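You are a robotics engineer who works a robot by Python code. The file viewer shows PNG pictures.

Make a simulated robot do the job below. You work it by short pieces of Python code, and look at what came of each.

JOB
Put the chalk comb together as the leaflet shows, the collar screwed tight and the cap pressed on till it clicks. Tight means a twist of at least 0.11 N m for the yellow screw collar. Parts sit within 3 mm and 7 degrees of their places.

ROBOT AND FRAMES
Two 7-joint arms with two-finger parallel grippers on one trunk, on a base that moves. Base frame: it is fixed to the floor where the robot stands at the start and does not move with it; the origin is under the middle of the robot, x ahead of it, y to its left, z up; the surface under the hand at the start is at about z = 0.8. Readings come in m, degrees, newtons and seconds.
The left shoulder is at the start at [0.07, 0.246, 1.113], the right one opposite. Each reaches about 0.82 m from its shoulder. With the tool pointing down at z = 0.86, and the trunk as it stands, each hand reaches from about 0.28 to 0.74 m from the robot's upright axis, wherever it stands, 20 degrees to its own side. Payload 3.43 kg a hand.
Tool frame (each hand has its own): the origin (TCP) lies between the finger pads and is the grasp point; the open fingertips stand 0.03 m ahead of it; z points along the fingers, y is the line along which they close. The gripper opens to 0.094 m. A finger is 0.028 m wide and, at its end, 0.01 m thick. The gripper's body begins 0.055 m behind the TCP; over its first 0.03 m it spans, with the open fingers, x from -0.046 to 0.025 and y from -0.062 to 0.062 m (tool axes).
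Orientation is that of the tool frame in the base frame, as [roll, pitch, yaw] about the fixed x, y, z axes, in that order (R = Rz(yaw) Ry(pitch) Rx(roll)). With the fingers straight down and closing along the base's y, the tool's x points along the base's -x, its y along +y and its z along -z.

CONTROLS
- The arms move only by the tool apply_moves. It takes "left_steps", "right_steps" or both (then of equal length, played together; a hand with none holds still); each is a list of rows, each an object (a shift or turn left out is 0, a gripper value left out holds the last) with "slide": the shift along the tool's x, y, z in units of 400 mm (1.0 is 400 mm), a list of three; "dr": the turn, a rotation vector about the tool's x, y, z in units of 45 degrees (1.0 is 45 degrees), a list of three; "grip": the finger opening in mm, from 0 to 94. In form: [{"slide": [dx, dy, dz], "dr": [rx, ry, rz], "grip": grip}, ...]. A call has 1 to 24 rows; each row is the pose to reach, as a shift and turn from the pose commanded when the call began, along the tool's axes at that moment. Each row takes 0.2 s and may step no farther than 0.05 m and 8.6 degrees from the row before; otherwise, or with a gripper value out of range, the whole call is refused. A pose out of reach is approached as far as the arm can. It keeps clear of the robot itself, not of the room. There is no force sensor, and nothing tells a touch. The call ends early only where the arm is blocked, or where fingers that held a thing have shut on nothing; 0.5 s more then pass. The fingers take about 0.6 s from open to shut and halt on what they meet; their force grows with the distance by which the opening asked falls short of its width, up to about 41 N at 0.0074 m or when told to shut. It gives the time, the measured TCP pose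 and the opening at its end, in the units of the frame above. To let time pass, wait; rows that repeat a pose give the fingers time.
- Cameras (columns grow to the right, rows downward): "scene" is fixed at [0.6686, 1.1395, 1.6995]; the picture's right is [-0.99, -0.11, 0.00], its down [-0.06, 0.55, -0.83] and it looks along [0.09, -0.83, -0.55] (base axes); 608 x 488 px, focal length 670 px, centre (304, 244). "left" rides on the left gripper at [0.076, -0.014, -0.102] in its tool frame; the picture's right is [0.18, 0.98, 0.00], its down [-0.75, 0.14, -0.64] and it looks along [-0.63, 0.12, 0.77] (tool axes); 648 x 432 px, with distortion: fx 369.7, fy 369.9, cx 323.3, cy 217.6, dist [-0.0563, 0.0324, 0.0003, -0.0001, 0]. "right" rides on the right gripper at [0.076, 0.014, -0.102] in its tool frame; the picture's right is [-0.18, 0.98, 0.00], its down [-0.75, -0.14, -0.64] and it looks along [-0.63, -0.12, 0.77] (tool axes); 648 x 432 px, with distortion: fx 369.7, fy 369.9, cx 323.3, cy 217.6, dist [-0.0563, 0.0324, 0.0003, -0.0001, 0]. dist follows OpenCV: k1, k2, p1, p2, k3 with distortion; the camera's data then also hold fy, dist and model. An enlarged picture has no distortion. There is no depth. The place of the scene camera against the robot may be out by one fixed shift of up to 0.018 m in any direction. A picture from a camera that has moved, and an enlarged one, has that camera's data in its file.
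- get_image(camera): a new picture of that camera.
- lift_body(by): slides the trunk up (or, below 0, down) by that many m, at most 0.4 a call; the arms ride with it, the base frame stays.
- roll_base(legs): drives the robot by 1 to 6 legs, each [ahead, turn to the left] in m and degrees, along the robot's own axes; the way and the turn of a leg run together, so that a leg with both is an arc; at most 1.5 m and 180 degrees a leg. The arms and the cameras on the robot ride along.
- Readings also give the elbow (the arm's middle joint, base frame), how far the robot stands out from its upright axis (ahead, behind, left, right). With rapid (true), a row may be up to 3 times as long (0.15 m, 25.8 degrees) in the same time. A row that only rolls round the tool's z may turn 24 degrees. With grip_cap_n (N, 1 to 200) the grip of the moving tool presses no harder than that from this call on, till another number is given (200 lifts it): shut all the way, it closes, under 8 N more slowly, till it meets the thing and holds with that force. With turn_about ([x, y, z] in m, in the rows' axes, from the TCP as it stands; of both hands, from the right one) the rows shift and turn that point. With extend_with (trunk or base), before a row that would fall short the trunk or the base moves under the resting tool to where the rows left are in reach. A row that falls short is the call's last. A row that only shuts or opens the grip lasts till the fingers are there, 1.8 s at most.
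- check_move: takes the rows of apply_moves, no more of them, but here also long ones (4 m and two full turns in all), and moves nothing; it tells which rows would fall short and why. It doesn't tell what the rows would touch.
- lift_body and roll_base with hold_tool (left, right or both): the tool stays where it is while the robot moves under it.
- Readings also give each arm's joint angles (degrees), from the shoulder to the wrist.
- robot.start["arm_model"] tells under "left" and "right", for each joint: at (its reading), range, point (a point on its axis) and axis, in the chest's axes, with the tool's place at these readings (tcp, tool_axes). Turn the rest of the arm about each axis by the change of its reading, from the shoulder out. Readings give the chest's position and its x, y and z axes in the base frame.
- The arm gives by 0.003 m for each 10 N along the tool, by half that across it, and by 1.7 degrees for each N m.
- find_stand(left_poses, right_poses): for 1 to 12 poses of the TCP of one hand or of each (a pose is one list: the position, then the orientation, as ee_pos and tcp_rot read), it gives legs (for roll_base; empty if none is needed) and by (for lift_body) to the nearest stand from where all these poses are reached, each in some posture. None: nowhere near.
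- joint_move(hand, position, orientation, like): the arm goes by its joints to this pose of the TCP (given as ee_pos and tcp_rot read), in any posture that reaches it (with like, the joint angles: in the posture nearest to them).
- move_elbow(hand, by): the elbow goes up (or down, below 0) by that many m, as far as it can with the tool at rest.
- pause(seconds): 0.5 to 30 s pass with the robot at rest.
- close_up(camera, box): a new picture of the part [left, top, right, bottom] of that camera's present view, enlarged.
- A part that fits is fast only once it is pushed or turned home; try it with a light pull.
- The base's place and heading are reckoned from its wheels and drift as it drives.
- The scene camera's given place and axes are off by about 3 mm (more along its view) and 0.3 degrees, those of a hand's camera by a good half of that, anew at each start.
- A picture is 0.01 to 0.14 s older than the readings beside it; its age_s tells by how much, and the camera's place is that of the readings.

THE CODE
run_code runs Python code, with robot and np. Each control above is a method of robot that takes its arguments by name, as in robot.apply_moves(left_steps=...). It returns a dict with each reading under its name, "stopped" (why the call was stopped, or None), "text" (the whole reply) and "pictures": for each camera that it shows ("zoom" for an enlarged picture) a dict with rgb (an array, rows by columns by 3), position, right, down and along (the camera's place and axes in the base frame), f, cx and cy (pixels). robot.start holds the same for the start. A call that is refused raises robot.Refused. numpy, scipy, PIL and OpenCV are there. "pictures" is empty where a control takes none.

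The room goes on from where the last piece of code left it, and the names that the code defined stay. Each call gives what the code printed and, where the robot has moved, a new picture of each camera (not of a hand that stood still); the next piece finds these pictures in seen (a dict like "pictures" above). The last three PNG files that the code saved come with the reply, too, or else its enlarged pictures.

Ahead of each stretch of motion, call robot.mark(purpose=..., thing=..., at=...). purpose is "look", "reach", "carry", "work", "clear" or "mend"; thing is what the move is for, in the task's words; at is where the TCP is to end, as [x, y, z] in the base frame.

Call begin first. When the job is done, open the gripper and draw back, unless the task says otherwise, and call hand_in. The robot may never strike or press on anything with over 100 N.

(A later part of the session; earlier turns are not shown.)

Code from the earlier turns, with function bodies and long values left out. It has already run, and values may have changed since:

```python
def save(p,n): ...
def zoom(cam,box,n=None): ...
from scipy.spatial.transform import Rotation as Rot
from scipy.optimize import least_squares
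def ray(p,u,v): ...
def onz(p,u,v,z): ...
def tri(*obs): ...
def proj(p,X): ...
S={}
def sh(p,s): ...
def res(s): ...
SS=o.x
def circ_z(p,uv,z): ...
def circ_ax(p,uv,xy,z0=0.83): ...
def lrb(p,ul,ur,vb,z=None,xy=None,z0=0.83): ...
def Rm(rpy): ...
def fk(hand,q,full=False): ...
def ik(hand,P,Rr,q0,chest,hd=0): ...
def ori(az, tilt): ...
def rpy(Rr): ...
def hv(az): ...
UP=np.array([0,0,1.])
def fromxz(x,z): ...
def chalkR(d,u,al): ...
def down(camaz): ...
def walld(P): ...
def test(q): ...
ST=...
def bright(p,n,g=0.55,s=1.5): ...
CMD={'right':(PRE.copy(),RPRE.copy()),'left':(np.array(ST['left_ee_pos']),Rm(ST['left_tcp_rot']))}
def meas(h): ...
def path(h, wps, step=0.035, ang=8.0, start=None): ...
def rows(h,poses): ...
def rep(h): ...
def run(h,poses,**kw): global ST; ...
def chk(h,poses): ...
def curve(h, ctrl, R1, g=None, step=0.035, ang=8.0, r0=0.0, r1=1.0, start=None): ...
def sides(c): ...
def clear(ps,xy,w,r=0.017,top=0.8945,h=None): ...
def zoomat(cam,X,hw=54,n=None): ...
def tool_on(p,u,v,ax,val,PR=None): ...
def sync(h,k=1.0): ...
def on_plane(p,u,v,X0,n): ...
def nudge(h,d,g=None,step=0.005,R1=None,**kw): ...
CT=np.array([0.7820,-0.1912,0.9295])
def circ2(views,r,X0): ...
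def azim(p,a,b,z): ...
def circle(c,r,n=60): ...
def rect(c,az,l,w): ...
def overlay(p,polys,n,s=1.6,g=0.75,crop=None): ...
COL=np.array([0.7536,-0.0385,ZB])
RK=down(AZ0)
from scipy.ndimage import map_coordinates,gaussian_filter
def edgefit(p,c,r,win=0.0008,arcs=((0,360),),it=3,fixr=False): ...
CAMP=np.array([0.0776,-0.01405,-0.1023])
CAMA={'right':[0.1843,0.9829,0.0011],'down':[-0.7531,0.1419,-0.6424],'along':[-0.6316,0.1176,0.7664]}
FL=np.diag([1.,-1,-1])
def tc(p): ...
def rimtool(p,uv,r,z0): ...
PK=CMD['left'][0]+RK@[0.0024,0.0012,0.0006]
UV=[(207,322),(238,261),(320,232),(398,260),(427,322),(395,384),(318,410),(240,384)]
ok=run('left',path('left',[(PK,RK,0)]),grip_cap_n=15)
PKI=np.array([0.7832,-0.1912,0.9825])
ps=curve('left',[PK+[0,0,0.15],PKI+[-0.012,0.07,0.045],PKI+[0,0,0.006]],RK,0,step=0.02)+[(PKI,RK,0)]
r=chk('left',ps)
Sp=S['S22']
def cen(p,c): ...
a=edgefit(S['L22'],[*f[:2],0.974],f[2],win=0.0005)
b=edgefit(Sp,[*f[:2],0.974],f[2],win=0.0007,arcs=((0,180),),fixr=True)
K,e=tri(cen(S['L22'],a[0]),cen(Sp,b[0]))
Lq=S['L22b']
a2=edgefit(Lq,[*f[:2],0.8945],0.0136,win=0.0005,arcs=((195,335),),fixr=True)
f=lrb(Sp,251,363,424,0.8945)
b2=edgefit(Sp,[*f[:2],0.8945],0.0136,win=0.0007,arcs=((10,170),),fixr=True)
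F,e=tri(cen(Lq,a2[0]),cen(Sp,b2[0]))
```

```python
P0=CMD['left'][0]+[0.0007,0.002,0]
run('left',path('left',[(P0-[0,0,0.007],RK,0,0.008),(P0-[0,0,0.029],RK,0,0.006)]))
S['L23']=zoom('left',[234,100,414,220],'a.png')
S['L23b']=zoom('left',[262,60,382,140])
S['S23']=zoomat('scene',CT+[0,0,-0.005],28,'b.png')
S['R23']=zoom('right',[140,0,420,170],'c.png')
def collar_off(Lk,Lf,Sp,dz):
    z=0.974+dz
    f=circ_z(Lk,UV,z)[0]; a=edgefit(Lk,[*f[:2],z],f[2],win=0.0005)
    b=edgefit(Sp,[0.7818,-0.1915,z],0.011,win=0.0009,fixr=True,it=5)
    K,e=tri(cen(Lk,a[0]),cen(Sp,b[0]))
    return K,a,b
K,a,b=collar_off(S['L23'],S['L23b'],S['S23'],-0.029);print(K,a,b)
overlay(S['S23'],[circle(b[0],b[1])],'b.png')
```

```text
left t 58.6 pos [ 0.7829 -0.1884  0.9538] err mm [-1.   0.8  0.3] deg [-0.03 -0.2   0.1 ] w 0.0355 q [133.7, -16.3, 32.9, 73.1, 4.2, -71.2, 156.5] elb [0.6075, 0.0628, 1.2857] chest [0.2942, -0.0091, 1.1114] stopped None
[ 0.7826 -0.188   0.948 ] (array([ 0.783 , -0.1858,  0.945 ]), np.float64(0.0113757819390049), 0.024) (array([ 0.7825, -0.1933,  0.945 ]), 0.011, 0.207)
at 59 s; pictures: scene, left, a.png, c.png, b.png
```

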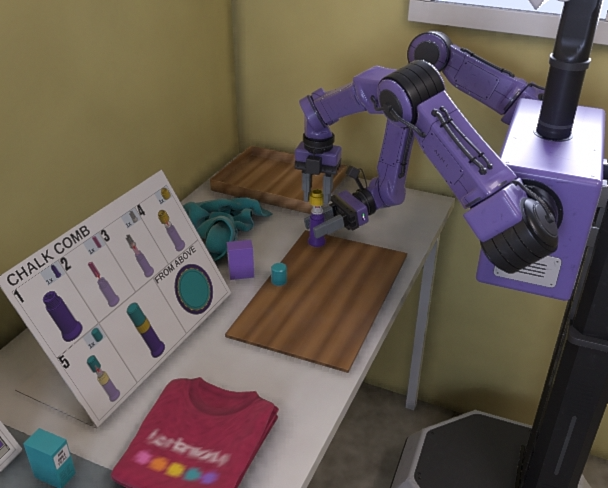

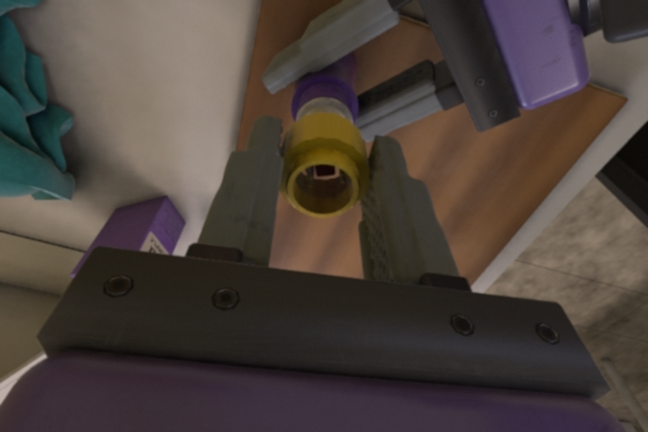

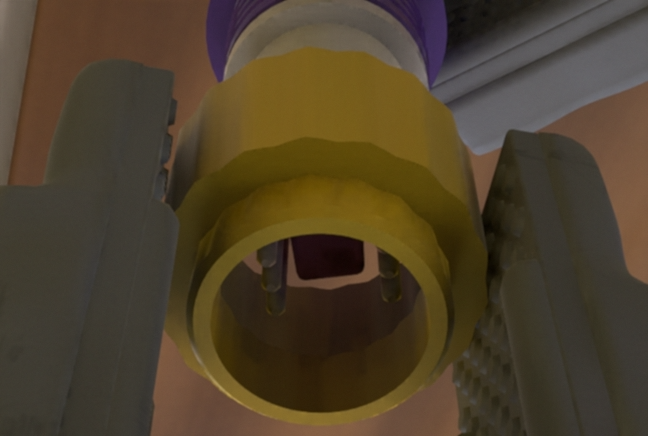

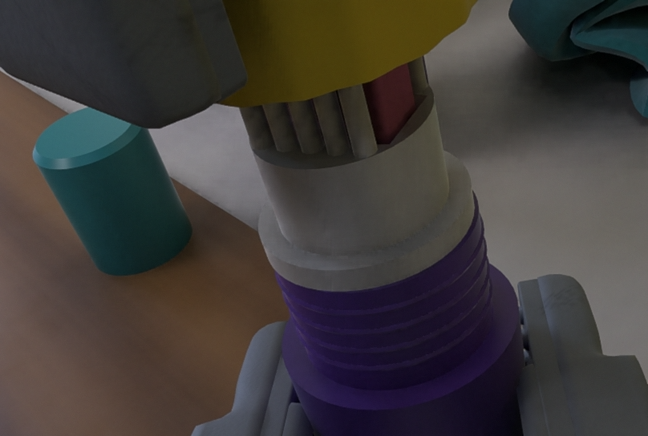

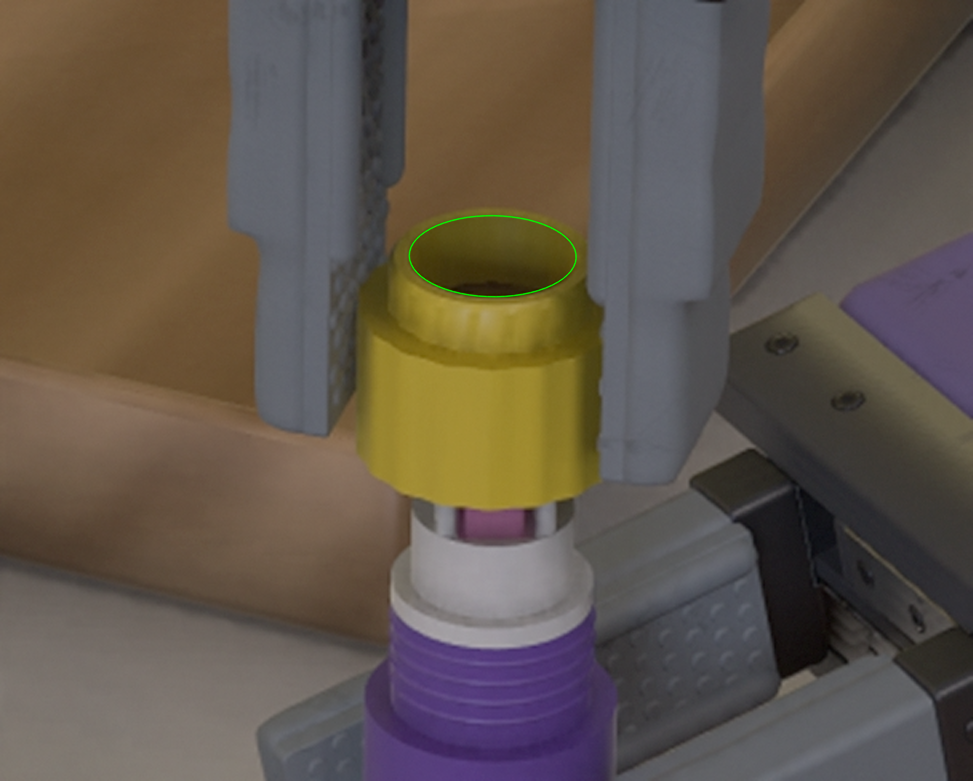

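```python
Lq=S['L23b'];Sp=S['S23']
a2=edgefit(Lq,[0.7830,-0.1868,0.8945],0.0136,win=0.0009,arcs=((205,325),),fixr=True)
b2=edgefit(Sp,[0.7818,-0.1904,0.8945],0.0136,win=0.0007,arcs=((10,170),),fixr=True)
F,e=tri(cen(Lq,a2[0]),cen(Sp,b2[0]));print(a2,b2,F,e,(F-K)*1000)
overlay(Lq,[circle(a2[0],a2[1])],'a.png',1.2)
Rp=S['R23']
fr=circ_z(Rp,[(262,245),(285,277),(345,292),(420,274),(465,232)],0.896)[0];fr=edgefit(Rp,[*fr[:2],0.896],0.0136,win=0.0005,arcs=((150,300),),fixr=True);print(fr)
zb=0.896+(K[2]-F[2])-0.028
o=least_squares(lambda q:[(np.linalg.norm(onz(Rp,u,v,q[2])[:2]-q[:2])-0.018)*1000 for u,v in [(222,104),(245,107),(290,101),(340,92),(372,80),(405,62),(435,47),(465,22),(475,3)]]+[(q[2]-zb)*1000],[*fr[0][:2],zb],x_scale=1e-3);print(o.x,zb,o.fun)
overlay(Rp,[circle(fr[0],0.0136),circle([*fr[0][:2],zb],0.018)],'b.png',1.2)
```

```text
(array([ 0.7826, -0.1877,  0.8945]), 0.0136, 0.002) (array([ 0.7817, -0.1906,  0.8945]), 0.0136, 0.038) [ 0.7821 -0.1884  0.8959] [0.44, 0.44] [ -0.4657  -0.3799 -52.1599]
(array([ 0.7814, -0.1907,  0.896 ]), 0.0136, 0.026)
[ 0.7821 -0.1898  0.9201] 0.9201598957003292 [-0.3989  0.1081 -0.1097  0.4239  0.2259 -0.3379  0.0759  0.0862 -0.2728 -0.0849]
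at 59 s; pictures: a.png, b.png
```

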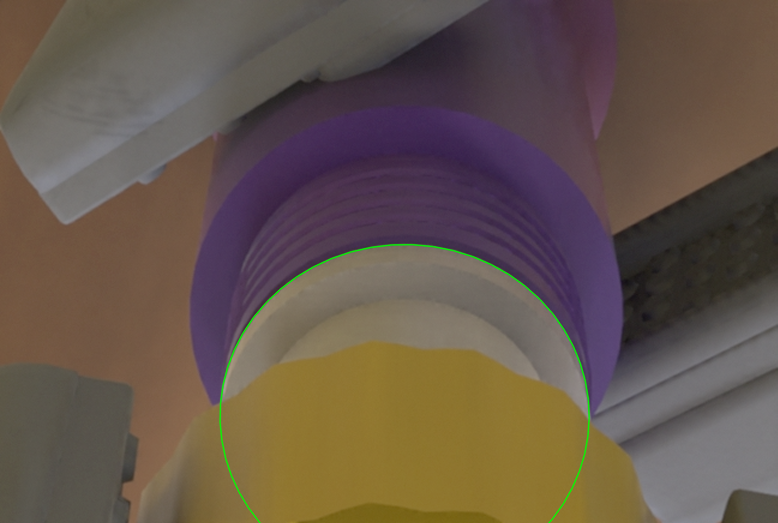

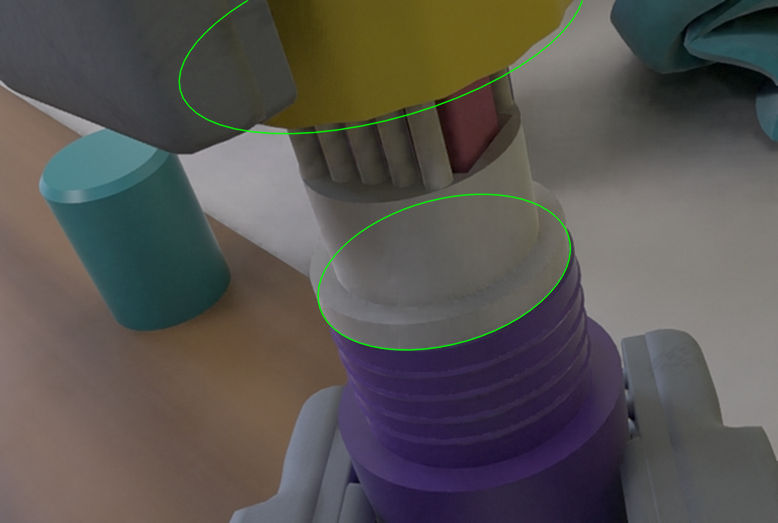

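```python
P0=CMD['left'][0]+[-0.0003,-0.0004,0]
run('left',path('left',[(P0-[0,0,0.002],RK,0),(P0-[0,0,0.027],RK,0,0.004)]))
def look3(k):
    S['L'+k]=zoom('left',[234,100,414,230],'a.png')
    S['S'+k]=zoomat('scene',CT+[0,0,-0.025],28,'b.png')
    S['R'+k]=zoom('right',[170,30,440,210],'c.png')
look3('24')
```

```text
left t 60.8 pos [ 0.7818 -0.1891  0.932 ] err mm [-1.8  0.5  5.5] deg [-0.03 -0.2   0.3 ] w 0.0351 q [131.8, -17.4, 31.7, 73.4, 3.4, -68.2, 155.6] elb [0.6102, 0.0565, 1.2732] chest [0.294, -0.0091, 1.1113] stopped None
at 61 s; pictures: scene, left, a.png, b.png, c.png
```

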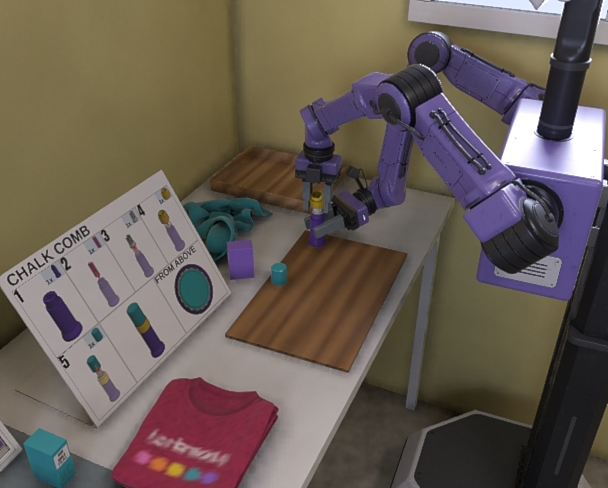

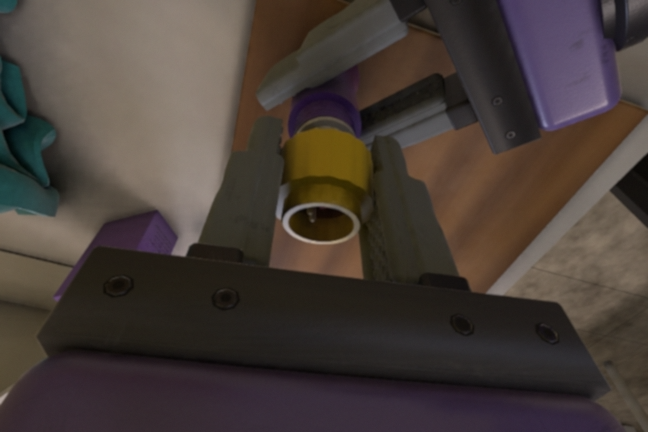

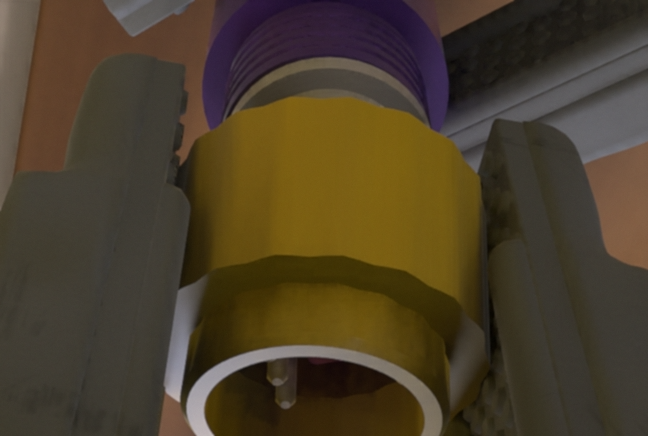

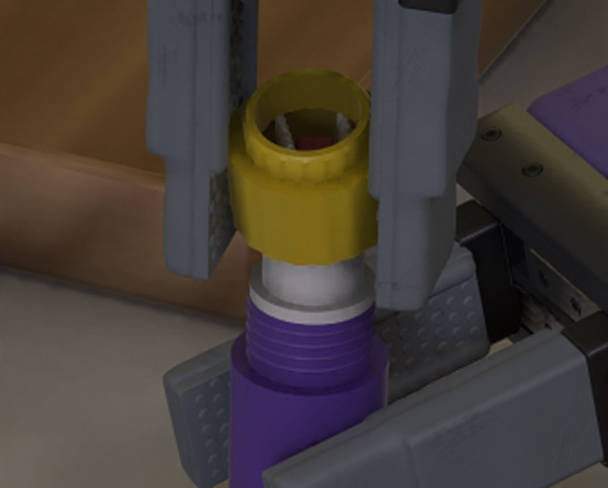

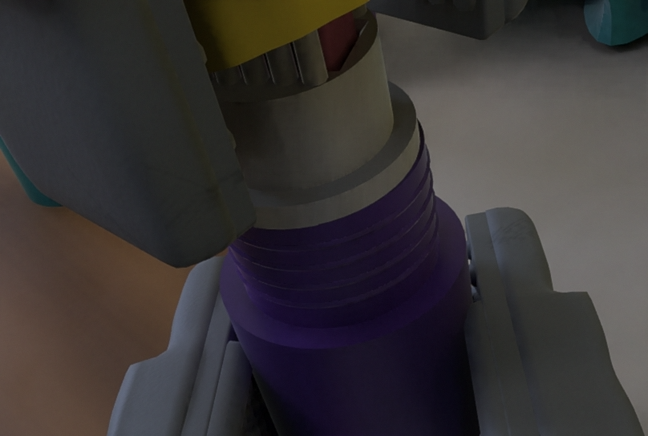

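```python
S['L24b']=zoom('left',[254,160,394,254],'a.png')
S['S24b']=zoomat('scene',CT+[0,0,0.003],18,'b.png')
bright(S['L24b'],'a.png',0.6,1.0)
```

```text
at 61 s; pictures: b.png, a.png
```

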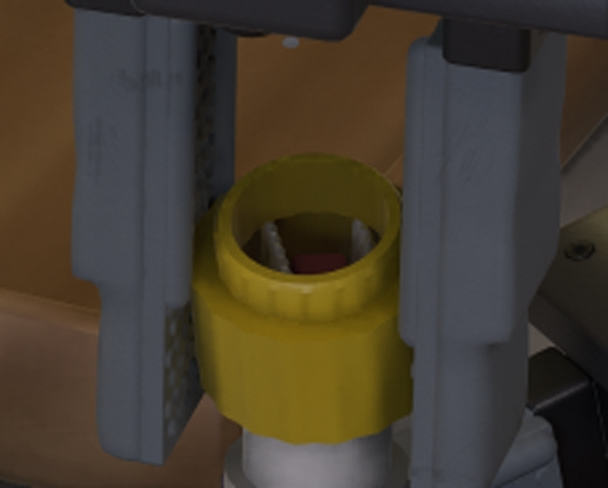

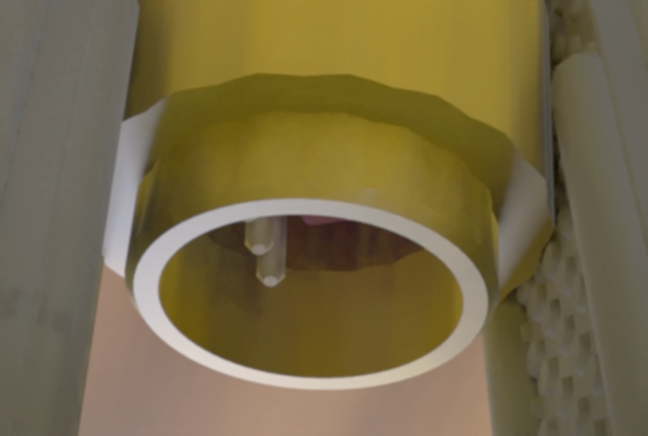

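```python
Lq=S['L24'];Sp=S['S24']
a2=edgefit(Lq,np.r_[circ_z(Lq,[(230,115),(270,70),(325,56),(385,70),(425,110)],0.8945)[0][:2],0.8945],0.0136,win=0.0004,arcs=((205,325),),fixr=True)
b2=edgefit(Sp,[0.7815,-0.1895,0.8945],0.0136,win=0.0007,arcs=((10,170),),fixr=True)
F,e=tri(cen(Lq,a2[0]),cen(Sp,b2[0]));print(a2,b2,F,e)
views=[(S['L24b'],[(159,290),(190,240),(250,218),(310,214),(380,228),(440,260),(463,303),(435,350),(380,372),(320,378),(250,367),(190,337)]),(S['S24b'],[(230,220),(255,256),(305,276),(360,260),(388,220),(310,163)])]
def f(q):
    n=Rot.from_rotvec([q[3],q[4],0]).apply(UP); out=[]
    for i,(p,uv) in enumerate(views):
        c=q[:3]+np.array([(0.5-i)*(a2[0][0]-b2[0][0]),0,0])
        out+=[(np.linalg.norm(on_plane(p,u,v,c,n)-c)-0.0112)*1000 for u,v in uv]
    return out
o=least_squares(f,[0.782,-0.186,0.94,-0.3,0],x_scale=[1e-3]*3+[.1]*2); print(o.x[:3],np.degrees(o.x[3:]),np.round(o.fun,2))
Kc=o.x[:3];nK=Rot.from_rotvec([o.x[3],o.x[4],0]).apply(UP);print('rim rel flange',(Kc-F)*1000)
for sx in(-1,1):
    for sy in(-1,1):
        T=F+[0,0,0.039]+hv(8.7)*0.0066*sx+hv(98.7)*0.0066*sy; d=T-Kc
        print(sx,sy,'depth',round(-d@nK*1000,1),'radial',round(np.linalg.norm(d-(d@nK)*nK)*1000,1),proj(S['L24b'],T))
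P,Rr=meas('left');print('in tool',Rr.T@(Kc-nK*0.0175-P),Rr.T@nK, meas('right')[0])
```

```text
(array([ 0.7816, -0.1888,  0.8945]), 0.0136, 0.02) (array([ 0.7805, -0.1904,  0.8945]), 0.0136, 0.054) [ 0.7811 -0.1893  0.8953] [0.56, 0.56]
[ 0.7823 -0.185   0.9415] [-17.2976   2.8816] [-0.05  0.01  0.03  0.04 -0.21 -0.24 -0.27 -0.14 -0.07  0.07 -0.02 -0.19  0.17 -0.79  0.12  0.07  0.05 -0.31]
rim rel flange [ 1.1908  4.2799 46.188 ]
-1 -1 depth 10.7 radial 11.0 [[416.327  112.8291]]
-1 1 depth 6.9 radial 9.0 [[433.9377 254.1327]]
1 -1 depth 9.5 radial 9.9 [[234.3215 133.2387]]
1 1 depth 5.7 radial 7.0 [[263.3577 271.9571]]
in tool [0.0011 0.0002 0.0072] [-0.3013 -0.0021 -0.9535] [ 0.7731 -0.1963  0.8588]
at 61 s; pictures: none, as the robot has not moved
```

```python
P0=CMD['left'][0].copy(); print(P0)
robot.mark(purpose='mend',thing='yellow screw collar',at=(P0+[0,0,0.024]).tolist())
P1=P0+[-0.0005,-0.0005,0.0053]
run('left',path('left',[(P1,RK,0,0.003),(P1,RK,0),(P1,RK,40),(P1+[-0.0002,-0.0005,0.0185],RK,40,0.007)]))
def look3(k,dz=-0.015):
    S['L'+k]=zoom('left',[224,90,424,230],'a.png')
    S['S'+k]=zoomat('scene',CT+[0,0,dz],28,'b.png')
    S['R'+k]=zoom('right',[150,0,450,200],'c.png')
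look3('25'); print(meas('right')[0])
```

```text
[ 0.7836 -0.1896  0.9265]
left t 62.9 pos [ 0.7823 -0.1898  0.9502] err mm [-0.6  0.8 -0.1] deg [ 0.02  0.1  -0.  ] w 0.04 q [133.4, -17.0, 32.2, 72.9, 5.0, -70.8, 155.9] elb [0.6091, 0.0606, 1.2804] chest [0.2939, -0.0091, 1.1115] stopped None
[ 0.7736 -0.1965  0.859 ]
at 63 s; pictures: scene, left, a.png, b.png, c.png
```

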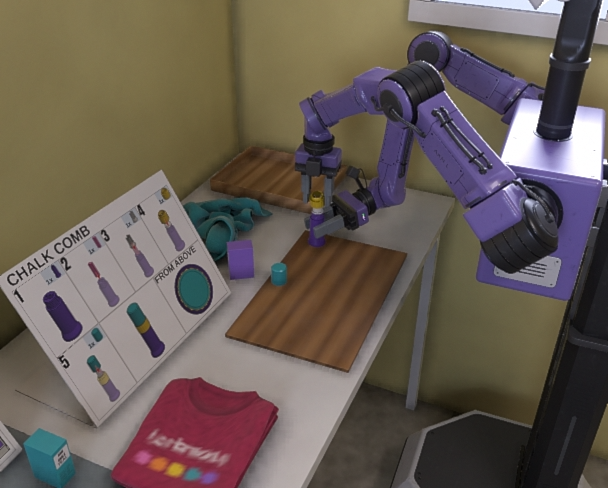

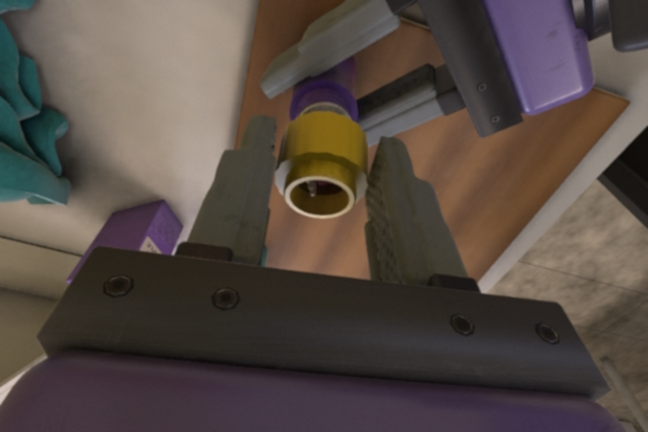

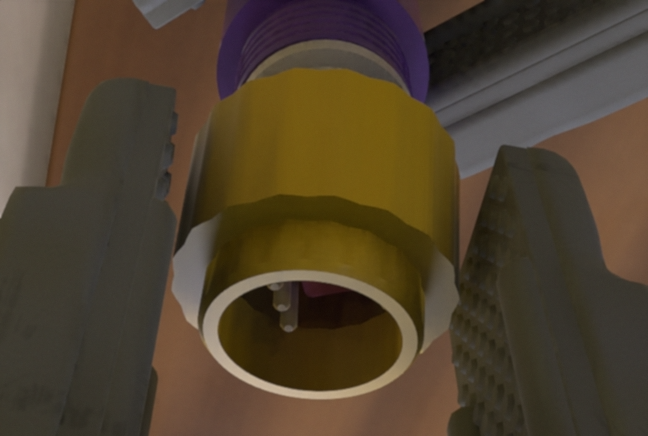

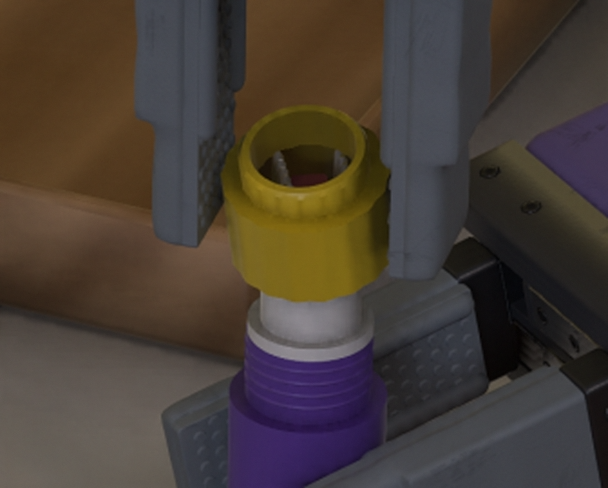

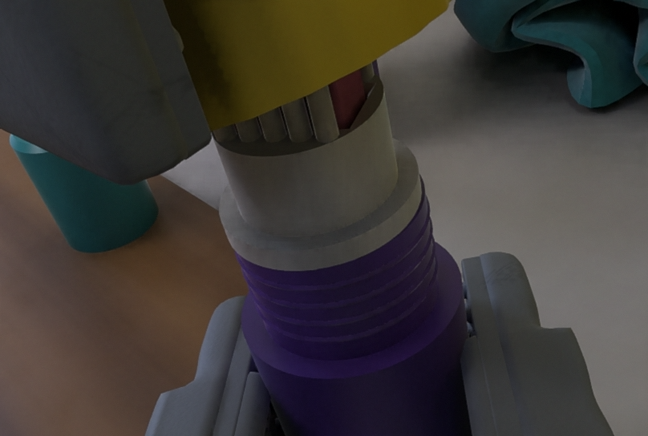

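```python
def flange(Lq,Sp,uv):
    a2=edgefit(Lq,np.r_[circ_z(Lq,uv,0.8945)[0][:2],0.8945],0.0136,win=0.0004,arcs=((215,315),),fixr=True)
    b2=edgefit(Sp,[0.7815,-0.190,0.8945],0.0136,win=0.0008,arcs=((10,170),),fixr=True)
    F,e=tri(cen(Lq,a2[0]),cen(Sp,b2[0]));print('flange',a2,b2,F,e); return F,a2[0][0]-b2[0][0]
def collarpose(views,F,dx,z0=0.94):
    def f(q):
        n=Rot.from_rotvec([q[3],q[4],0]).apply(UP); out=[]
        for i,(p,uv) in enumerate(views):
            c=q[:3]+np.array([(0.5-i)*dx,0,0])
            out+=[(np.linalg.norm(on_plane(p,u,v,c,n)-c)-0.0112)*1000 for u,v in uv]
        return out
    o=least_squares(f,[0.782,-0.188,z0,-0.1,0],x_scale=[1e-3]*3+[.1]*2); print('tilt',np.degrees(o.x[3:]),np.round(o.fun,2))
    Kc=o.x[:3];nK=Rot.from_rotvec([o.x[3],o.x[4],0]).apply(UP);print('rim rel flange',(Kc-F)*1000,'mid',(Kc-nK*0.0175-F)*1000)
    for sx in(-1,1):
        for sy in(-1,1):
            T=F+[0,0,0.039]+hv(8.7)*0.0066*sx+hv(98.7)*0.0066*sy; d=T-Kc
            print(sx,sy,'depth',round(-d@nK*1000,1),'radial',round(np.linalg.norm(d-(d@nK)*nK)*1000,1))
    p=views[0][0]; Rw=np.stack([p['right'],p['down'],p['along']],1)@np.stack([CAMA[k] for k in('right','down','along')],0); Pw=p['position']-Rw@CAMP-[dx/2,0,0]
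    print('tool axis rel flange',(Pw+Rw@[0,0,0.022]-F)*1000,'collar mid in tool',Rw.T@(Kc-nK*0.0175-Pw)*1000)
F,dx=flange(S['L25'],S['S25'],[(240,85),(272,52),(322,39),(375,52),(408,88)])
collarpose([(S['L25'],[(218,332),(245,296),(310,280),(375,302),(403,340),(378,376),(312,391),(245,373)]),(S['S25'],[(250,152),(268,178),(302,187),(338,177),(355,150),(303,112)])],F,dx)
```

```text
flange (array([ 0.7831, -0.1883,  0.8945]), 0.0136, 0.021) (array([ 0.7811, -0.1907,  0.8945]), 0.0136, 0.04) [ 0.7821 -0.1889  0.8956] [1.06, 1.06]
tilt [-16.5567   1.8456] [-0.05 -0.15  0.15 -0.47 -0.09 -0.1  -0.14 -0.05 -0.15 -0.34 -0.13  0.12 -0.13 -0.27]
rim rel flange [ 1.7021  4.7105 46.5503] mid [ 1.1463 -0.2756 29.7848]
-1 -1 depth 10.9 radial 11.8
-1 1 depth 7.3 radial 9.5
1 -1 depth 10.0 radial 9.8
1 1 depth 6.3 radial 6.3
tool axis rel flange [ 0.7628  0.5289 32.1616] collar mid in tool [ 0.7257 -0.5176 24.3758]
at 63 s; pictures: none, as the robot has not moved
```

```python
P0=CMD['left'][0]+[-0.0008,-0.0009,0]
run('left',path('left',[(P0,RK,40),(P0,RK,0),(P0+[-0.0009,-0.0018,0.001],RK,0,0.0012),(P0+[-0.0009,-0.0018,-0.005],RK,0,0.002)]),grip_cap_n=2)
look3('26')
```

```text
left t 65.1 pos [ 0.7823 -0.1928  0.9488] err mm [1.1 0.5 3.5] deg [0. 0. 0.] w 0.0352 q [133.2, -17.6, 32.2, 72.5, 5.2, -70.7, 156.2] elb [0.6047, 0.0575, 1.2802] chest [0.2935, -0.009, 1.1116] stopped None
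at 65 s; pictures: scene, left, a.png, b.png, c.png
```

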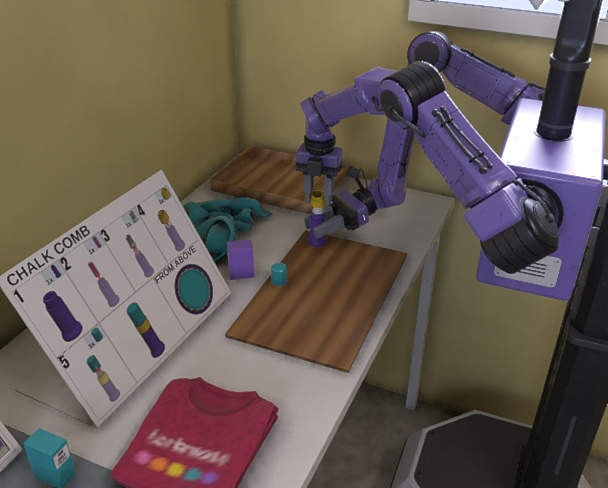

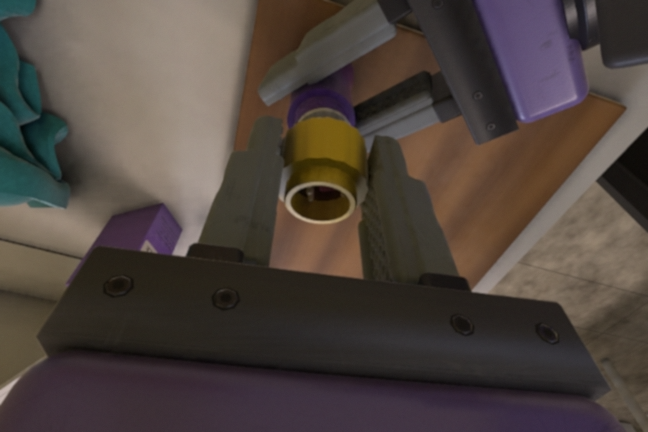

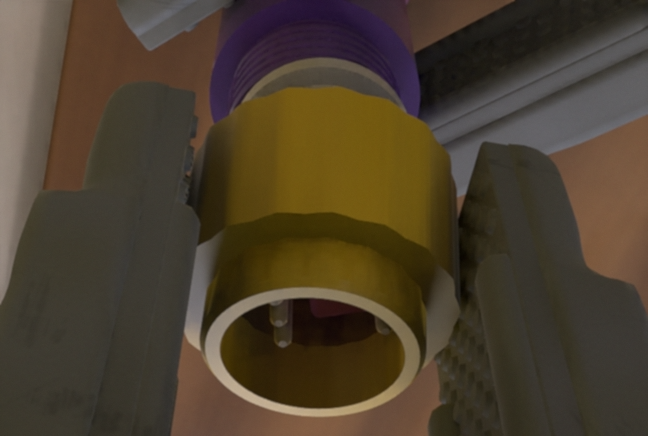

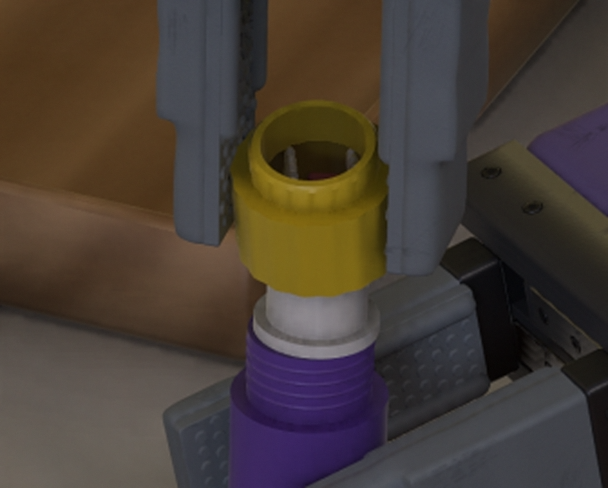

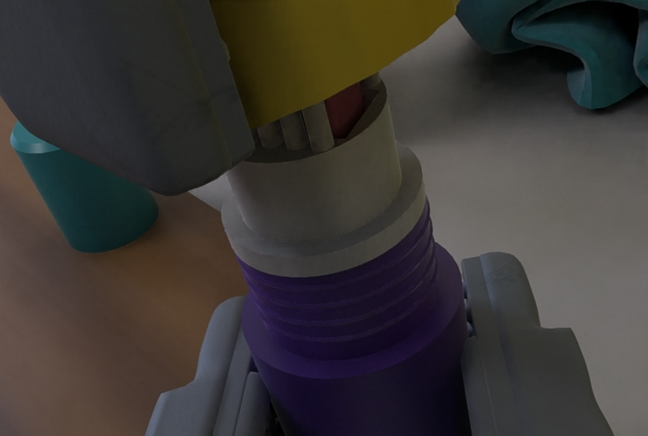

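```python
def inhand(p,uv,r=0.0112):
    q_=tc(p)
    def f(q):
        n=Rot.from_rotvec([q[3],q[4],0]).apply(UP)
        return [(np.linalg.norm(on_plane(q_,u,v,q[:3],n)-q[:3])-r)*1000 for u,v in uv]+[q[3]*5]
    o=least_squares(f,[-0.003,0,-0.006,0,-0.2],x_scale=[1e-3]*3+[.1]*2)
    im=gaussian_filter(np.sqrt(p['rgb'].astype(float)),(1,1,0))
    for _ in range(3):
        c=o.x[:3];Rq=Rot.from_rotvec([o.x[3],o.x[4],0]); uv=[]
        for t in np.radians(np.arange(0,360,4)):
            Q=c+np.outer(r+np.linspace(-.0005,.0005,41),Rq.apply([np.cos(t),np.sin(t),0])); w=proj(q_,Q)
            prof=np.stack([map_coordinates(im[...,k],[w[:,1],w[:,0]],order=1,mode='nearest') for k in range(3)],1)
            uv.append(w[np.argmax(gaussian_filter(np.linalg.norm(np.gradient(prof,axis=0),axis=1),1.5))])
        o=least_squares(f,o.x,x_scale=[1e-3]*3+[.1]*2,loss='soft_l1',f_scale=0.05)
    c=FL@o.x[:3];n=FL@Rot.from_rotvec([o.x[3],o.x[4],0]).apply(UP)
    print('rim in tool',c*1000,'n',n,'tilt',np.degrees(o.x[3:]),np.median(abs(o.fun)).round(3)); return c,n
inhand(S['L22'],UV)
UV26=[(220,350),(247,314),(312,299),(377,320),(405,360),(380,394),(314,408),(247,391)]
cK,nK=inhand(S['L26'],UV26)
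print('mid',(cK-nK*0.0175)*1000,'bore low',(cK-nK*0.0105)*1000)
```

```text
rim in tool [-0.2523  0.2657  7.7851] n [ 0.0078 -0.0038 -1.    ] tilt [-0.2191  0.4493] 0.022
rim in tool [-6.5308  0.3957  7.3521] n [-0.2737  0.0046 -0.9618] tilt [  0.2685 -15.8871] 0.022
mid [-1.7403  0.3148 24.1835] bore low [-3.6565  0.3471 17.4509]
at 65 s; pictures: none, as the robot has not moved
```

```python
def bodyref(Lq,Sp,uv):
    a=edgefit(Lq,np.r_[circ_z(Lq,uv,0.879)[0][:2],0.879],0.0171,win=0.0006,arcs=((190,330),),fixr=True)
    b=edgefit(Sp,[0.7813,-0.1905,0.879],0.0171,win=0.0008,arcs=((0,180),),fixr=True)
    X,e=tri(cen(Lq,a[0]),cen(Sp,b[0]));print('shoulder',a,b,X,e); return X,a,b
X,a,b=bodyref(S['L26'],S['S26'],[(210,105),(225,55),(265,18),(318,6),(372,22),(408,62),(420,110)])
F=X+[0,0,0.0158];dx=a[0][0]-b[0][0]
collarpose([(S['L26'],UV26),(S['S26'],[(261,147),(279,172),(313,181),(349,171),(366,145),(314,106)])],F,dx)
for l,s in [((283,341),None),((385,328),None),((278,318),None)]:
    print((onz(S['L26'],*l,F[2]+0.039)-F-[dx/2,0,0])*1000)
print((onz(S['S26'],290,152,F[2]+0.039)-F+[dx/2,0,0])*1000,(onz(S['S26'],352,154,F[2]+0.039)-F+[dx/2,0,0])*1000)
overlay(S['L26'],[circle(a[0],a[1])],'a.png',g=0.55);overlay(S['S26'],[circle(b[0],b[1])],'b.png',g=0.55)
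```

```text
shoulder (array([ 0.7805, -0.1885,  0.879 ]), 0.0171, 0.361) (array([ 0.781 , -0.1905,  0.879 ]), 0.0171, 0.077) [ 0.7807 -0.189   0.88  ] [0.27, 0.27]
tilt [-16.489    0.4018] [ 0.25  0.27  0.1  -0.83 -0.44 -0.09 -0.17  0.09 -0.63 -0.5  -0.08  0.36  0.39 -0.27]
rim rel flange [ 0.1563  2.0852 46.4182] mid [ 0.0353 -2.8818 29.6384]
-1 -1 depth 9.9 radial 9.1
-1 1 depth 6.2 radial 9.4
1 -1 depth 9.2 radial 9.1
1 1 depth 5.5 radial 9.1
tool axis rel flange [-0.1229 -3.4363 30.2237] collar mid in tool [-0.5741 -0.0599 22.5898]
[ 4.2881  5.2198 39.    ]
[-8.5366  2.9786 39.    ]
[ 4.8819  1.6363 39.    ]
[ 5.3805 -6.7833 39.    ] [-7.763  -7.3638 39.    ]
at 65 s; pictures: a.png, b.png
```

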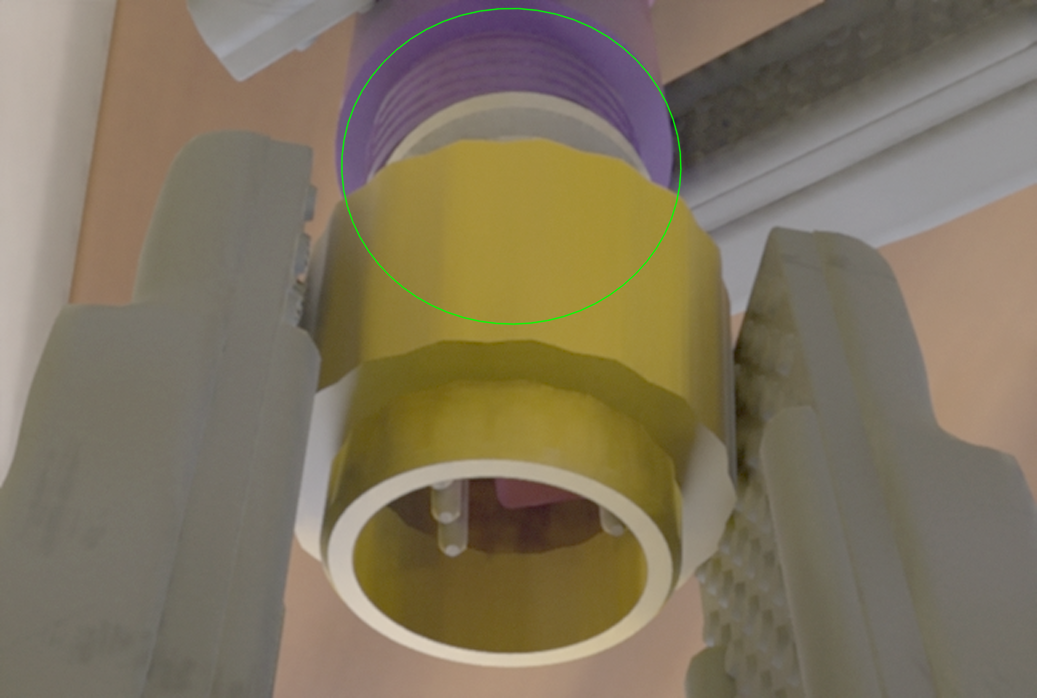

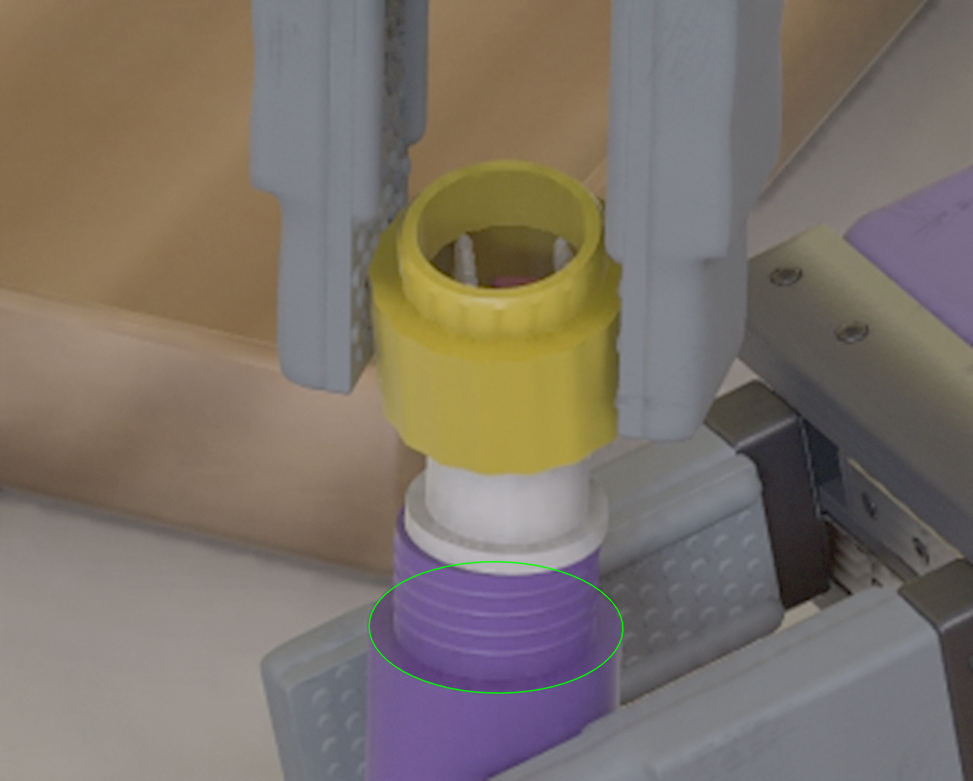

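```python
bp=np.array([-0.003,0.0003,0.0167])
Bw=CMD['left'][0]+[0,0,0.0035]+RK@bp
def RT(a): return RK@Rot.from_euler('y',-a,degrees=True).as_matrix()
def at(Bw,a,g=0): return (Bw-RT(a)@bp,RT(a),g)
B2=Bw+[-0.0008,-0.0005,0.0017]
ps=[at(Bw+[0,0,0.0005],0),at(Bw+[0,0,0.0012],2),at(B2,6),at(B2,10)]
run('left',ps,grip_cap_n=6)
look3('27',-0.005);bright(S['L27'],'a.png',0.55,1.0);bright(S['S27'],'b.png',0.6,1.0)
```

```text
left t 66.8 pos [ 0.7799 -0.1971  0.9505] err mm [-0.  -0.5  0.8] deg [-0.05 -0.29  0.15] w 0.0352 q [126.3, -18.0, 39.6, 64.1, -5.2, -87.1, 171.3] elb [0.6173, 0.0454, 1.2499] chest [0.2938, -0.0093, 1.1114] stopped None
at 67 s; pictures: scene, left, c.png, a.png, b.png
```

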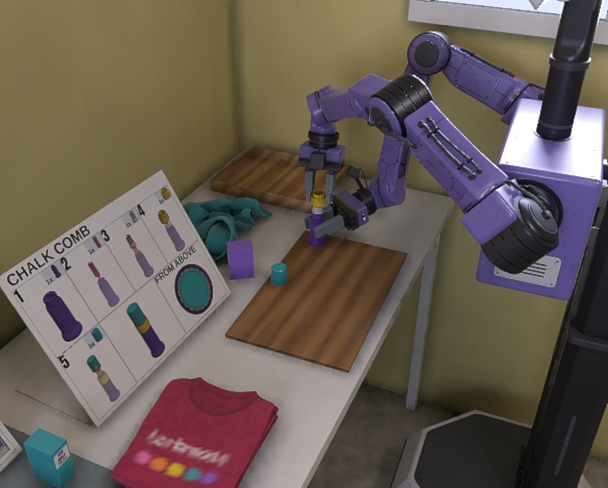

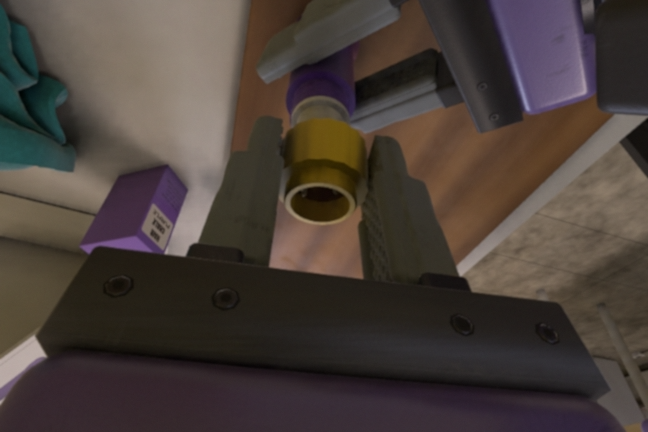

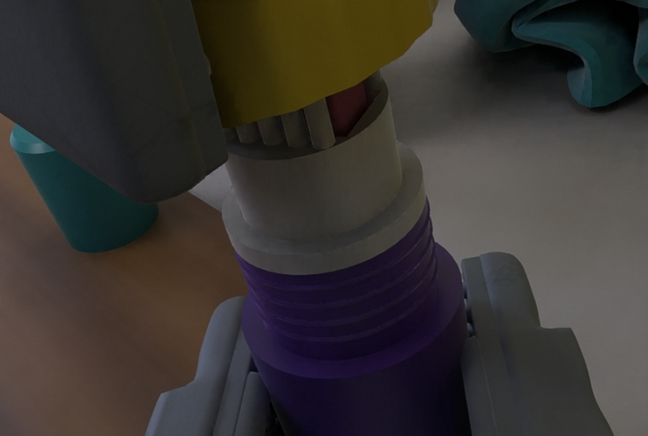

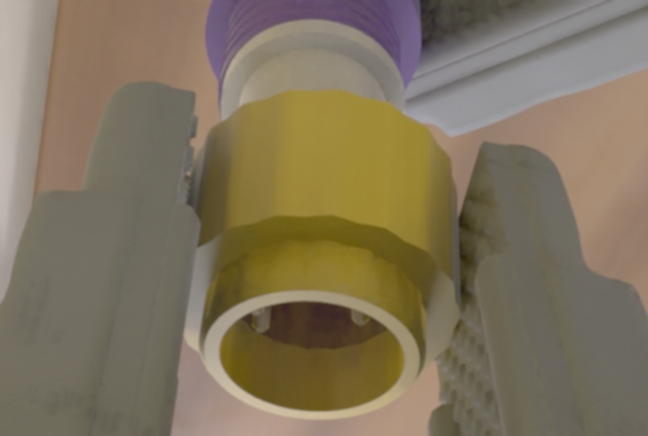

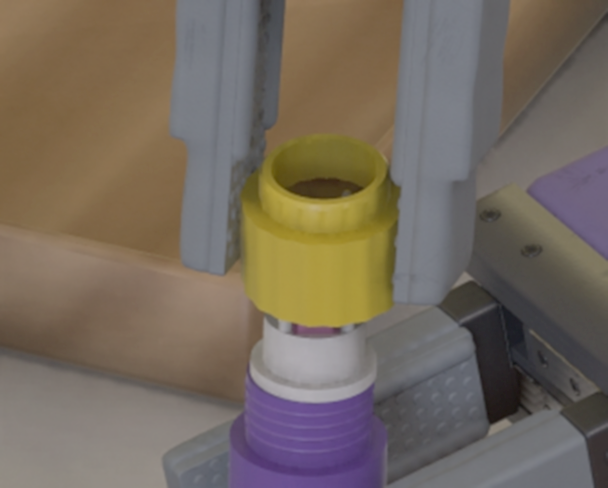

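```python
UV27=[(220,353),(247,317),(312,302),(377,323),(405,363),(380,397),(314,411),(247,394)]
cK,nK=inhand(S['L27'],UV27)
S['L27b']=zoom('left',[280,170,364,226]);bright(S['L27b'],'a.png',0.5,1.0)
S['S27b']=zoomat('scene',CT+[0,0,0.005],14);bright(S['S27b'],'b.png',0.55,1.0)
F,dx=flange(S['L27'],S['S27'],[(222,85),(250,40),(310,19),(372,37),(404,85)])
collarpose([(S['L27'],UV27),(S['S27'],[(272,169),(290,190),(324,198),(360,189),(377,168),(325,140)])],F,dx)
for l in [(261,326),(360,318)]: print((onz(S['L27'],*l,F[2]+0.039)-F-[dx/2,0,0])*1000)
```

```text
rim in tool [-6.5882  0.3249  6.8074] n [-0.2745  0.0007 -0.9616] tilt [  0.0388 -15.9295] 0.022
flange (array([ 0.7813, -0.1889,  0.8945]), 0.0136, 0.018) (array([ 0.7805, -0.1919,  0.8945]), 0.0136, 0.064) [ 0.7808 -0.1898  0.8958] [0.44, 0.44]
tilt [-5.1212  0.8038] [-0.14 -0.42 -0.2  -0.4   0.   -0.22 -0.53 -0.05 -0.16 -0.42 -0.11 -0.37 -0.17 -0.6 ]
rim rel flange [-1.9041  1.6162 50.2348] mid [-2.1493  0.0541 32.8064]
-1 -1 depth 12.1 radial 8.8
-1 1 depth 10.9 radial 7.3
1 -1 depth 11.7 radial 11.4
1 1 depth 10.6 radial 10.2
tool axis rel flange [-2.0748 -1.5641 33.3088] collar mid in tool [-1.4721  0.3547 22.769 ]
[ 5.2107  7.6347 39.    ]
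[-7.6708  5.5049 39.    ]
at 67 s; pictures: a.png, b.png
```

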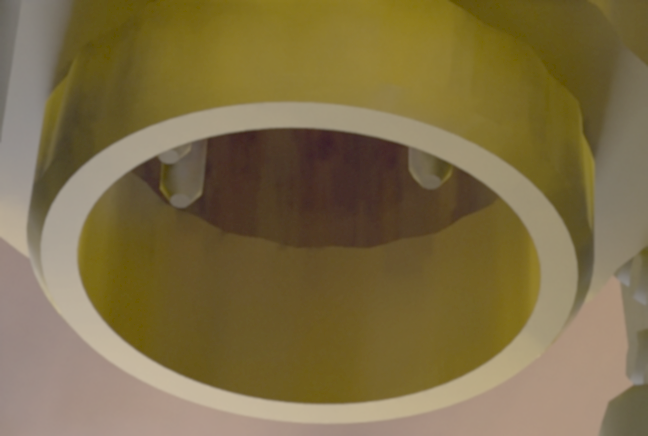

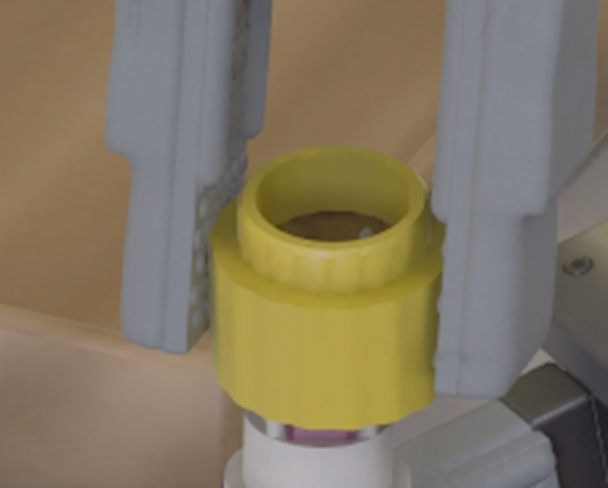

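```python
nudge('left',[1.9,-0.6,0])
def borecheck(k,dz=0.0):
    S['L'+k]=zoom('left',[224,90,424,230]); S['S'+k]=sh(zoom('scene',[290,181,346,226]),SS)
    S['L'+k+'b']=zoom('left',[280,170,364,226]);bright(S['L'+k+'b'],'a.png',0.5,1.0)
    bright(S['S'+k],'b.png',0.55,1.0)
    S['R'+k]=zoom('right',[150,0,450,200]);bright(S['R'+k],'c.png',0.6,1.0)
borecheck('28')
```

```text
left t 67.4 pos [ 0.781  -0.1983  0.9505] err mm [-0.8 -1.1  0.8] deg [-0.07 -0.39  0.03] w 0.0352 q [125.8, -18.2, 39.4, 63.3, -5.1, -87.5, 171.1] elb [0.623, 0.0468, 1.252] chest [0.2938, -0.0091, 1.1114] stopped None
at 67 s; pictures: scene, a.png, b.png, c.png
```

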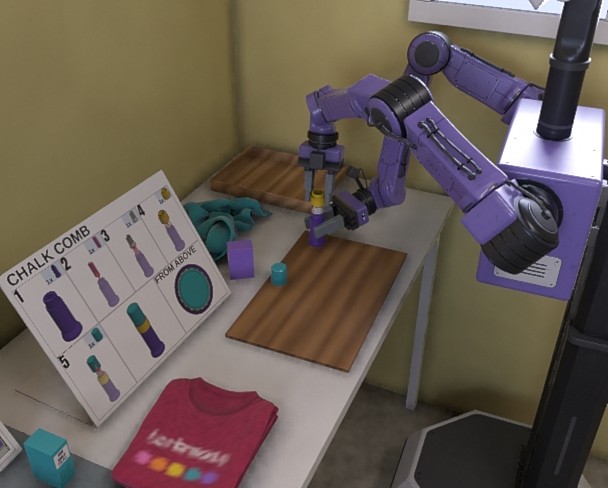

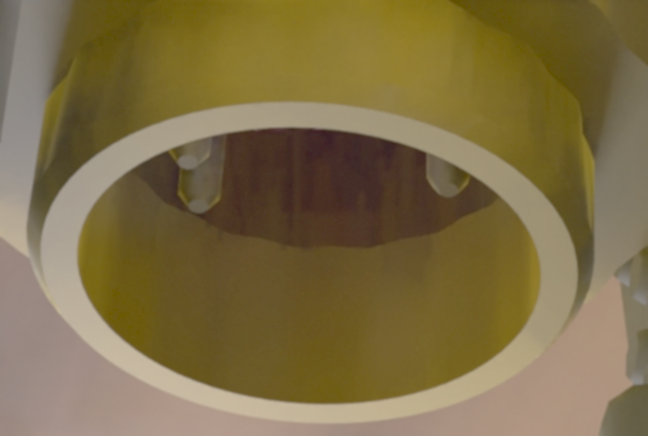

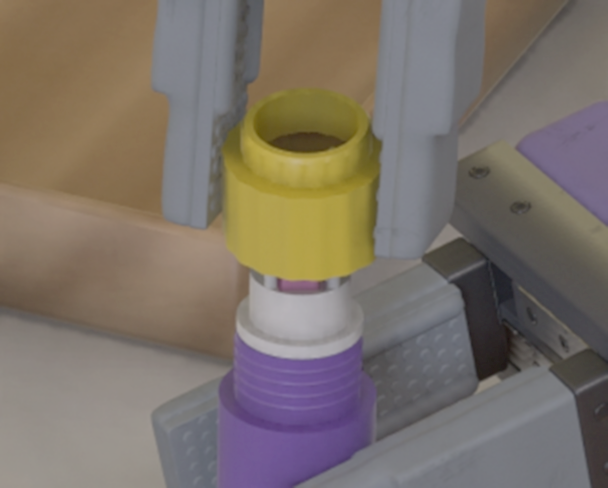

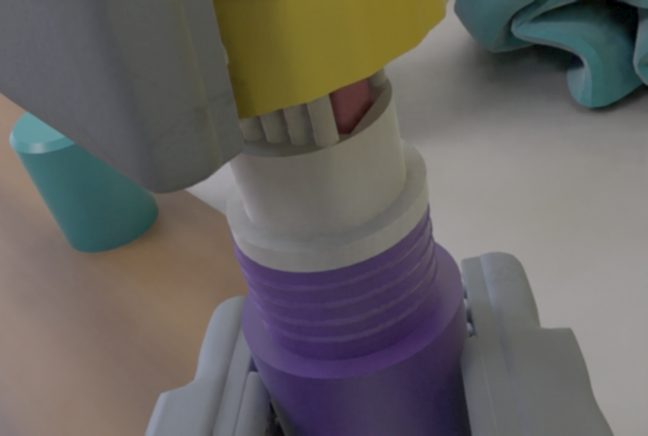

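```python
def tips_in_bore(k,t1,t2,depth,tilt=5.5):
    cK,nK=inhand(S['L'+k],UV27)
    q=tc(S['L'+k+'b']);c=FL@cK;n=FL@nK
    for d in (0.009,0.0095,0.010): print(d,np.round([np.linalg.norm(on_plane(q,u,v,c-n*d,n)-(c-n*d))*1000 for u,v in [(148,183),(185,213),(225,231),(275,245),(330,247),(380,243),(430,231),(470,214),(498,200)]],1))
    for dd in depth:
        o=c-n*dd; a=on_plane(q,*t1,o,n)-o;b=on_plane(q,*t2,o,n)-o
        e=np.cross(n,b-a);e/=np.linalg.norm(e); e*=np.sign(e[0])
        cen_=(a+b)/2+e*0.0066
        print(dd,'spacing',round(np.linalg.norm(a-b)*1000,2),'radii',[round(np.linalg.norm(v)*1000,1) for v in(a,b,a+e*0.0132,b+e*0.0132)],'tines centre rel bore (base)',CMD['left'][1]@(FL@cen_)*1000)
tips_in_bore('28',(198,206),(449,189),[0.0102,0.0108,0.0114])
F,dx=flange(S['L28'],S['S28'],[(226,85),(254,41),(314,20),(376,38),(408,85)])
```

```text
rim in tool [-6.6002  0.3274  6.8361] n [-0.2737  0.0011 -0.9618] tilt [  0.0657 -15.886 ] 0.02
0.009 [10.1 10.1 10.1 10.1  9.8  9.8 10.  10.2 10.7]
0.0095 [10.5 10.7 10.7 10.7 10.5 10.4 10.5 10.6 11. ]
0.01 [10.9 11.2 11.3 11.4 11.1 11.1 11.1 11.1 11.4]
0.0102 spacing 13.46 radii [np.float64(10.5), np.float64(9.0), np.float64(10.0), np.float64(8.4)] tines centre rel bore (base) [ 0.9704  0.5784 -0.0751]
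0.0108 spacing 13.55 radii [np.float64(11.1), np.float64(9.5), np.float64(9.7), np.float64(7.8)] tines centre rel bore (base) [ 1.0011  1.3481 -0.1539]
0.0114 spacing 13.64 radii [np.float64(11.8), np.float64(10.1), np.float64(9.5), np.float64(7.2)] tines centre rel bore (base) [ 1.0317  2.1178 -0.2327]
flange (array([ 0.7835, -0.1903,  0.8945]), 0.0136, 0.02) (array([ 0.7811, -0.1919,  0.8945]), 0.0136, 0.04) [ 0.7823 -0.1909  0.8952] [1.15, 1.15]
at 67 s; pictures: none, as the robot has not moved
```

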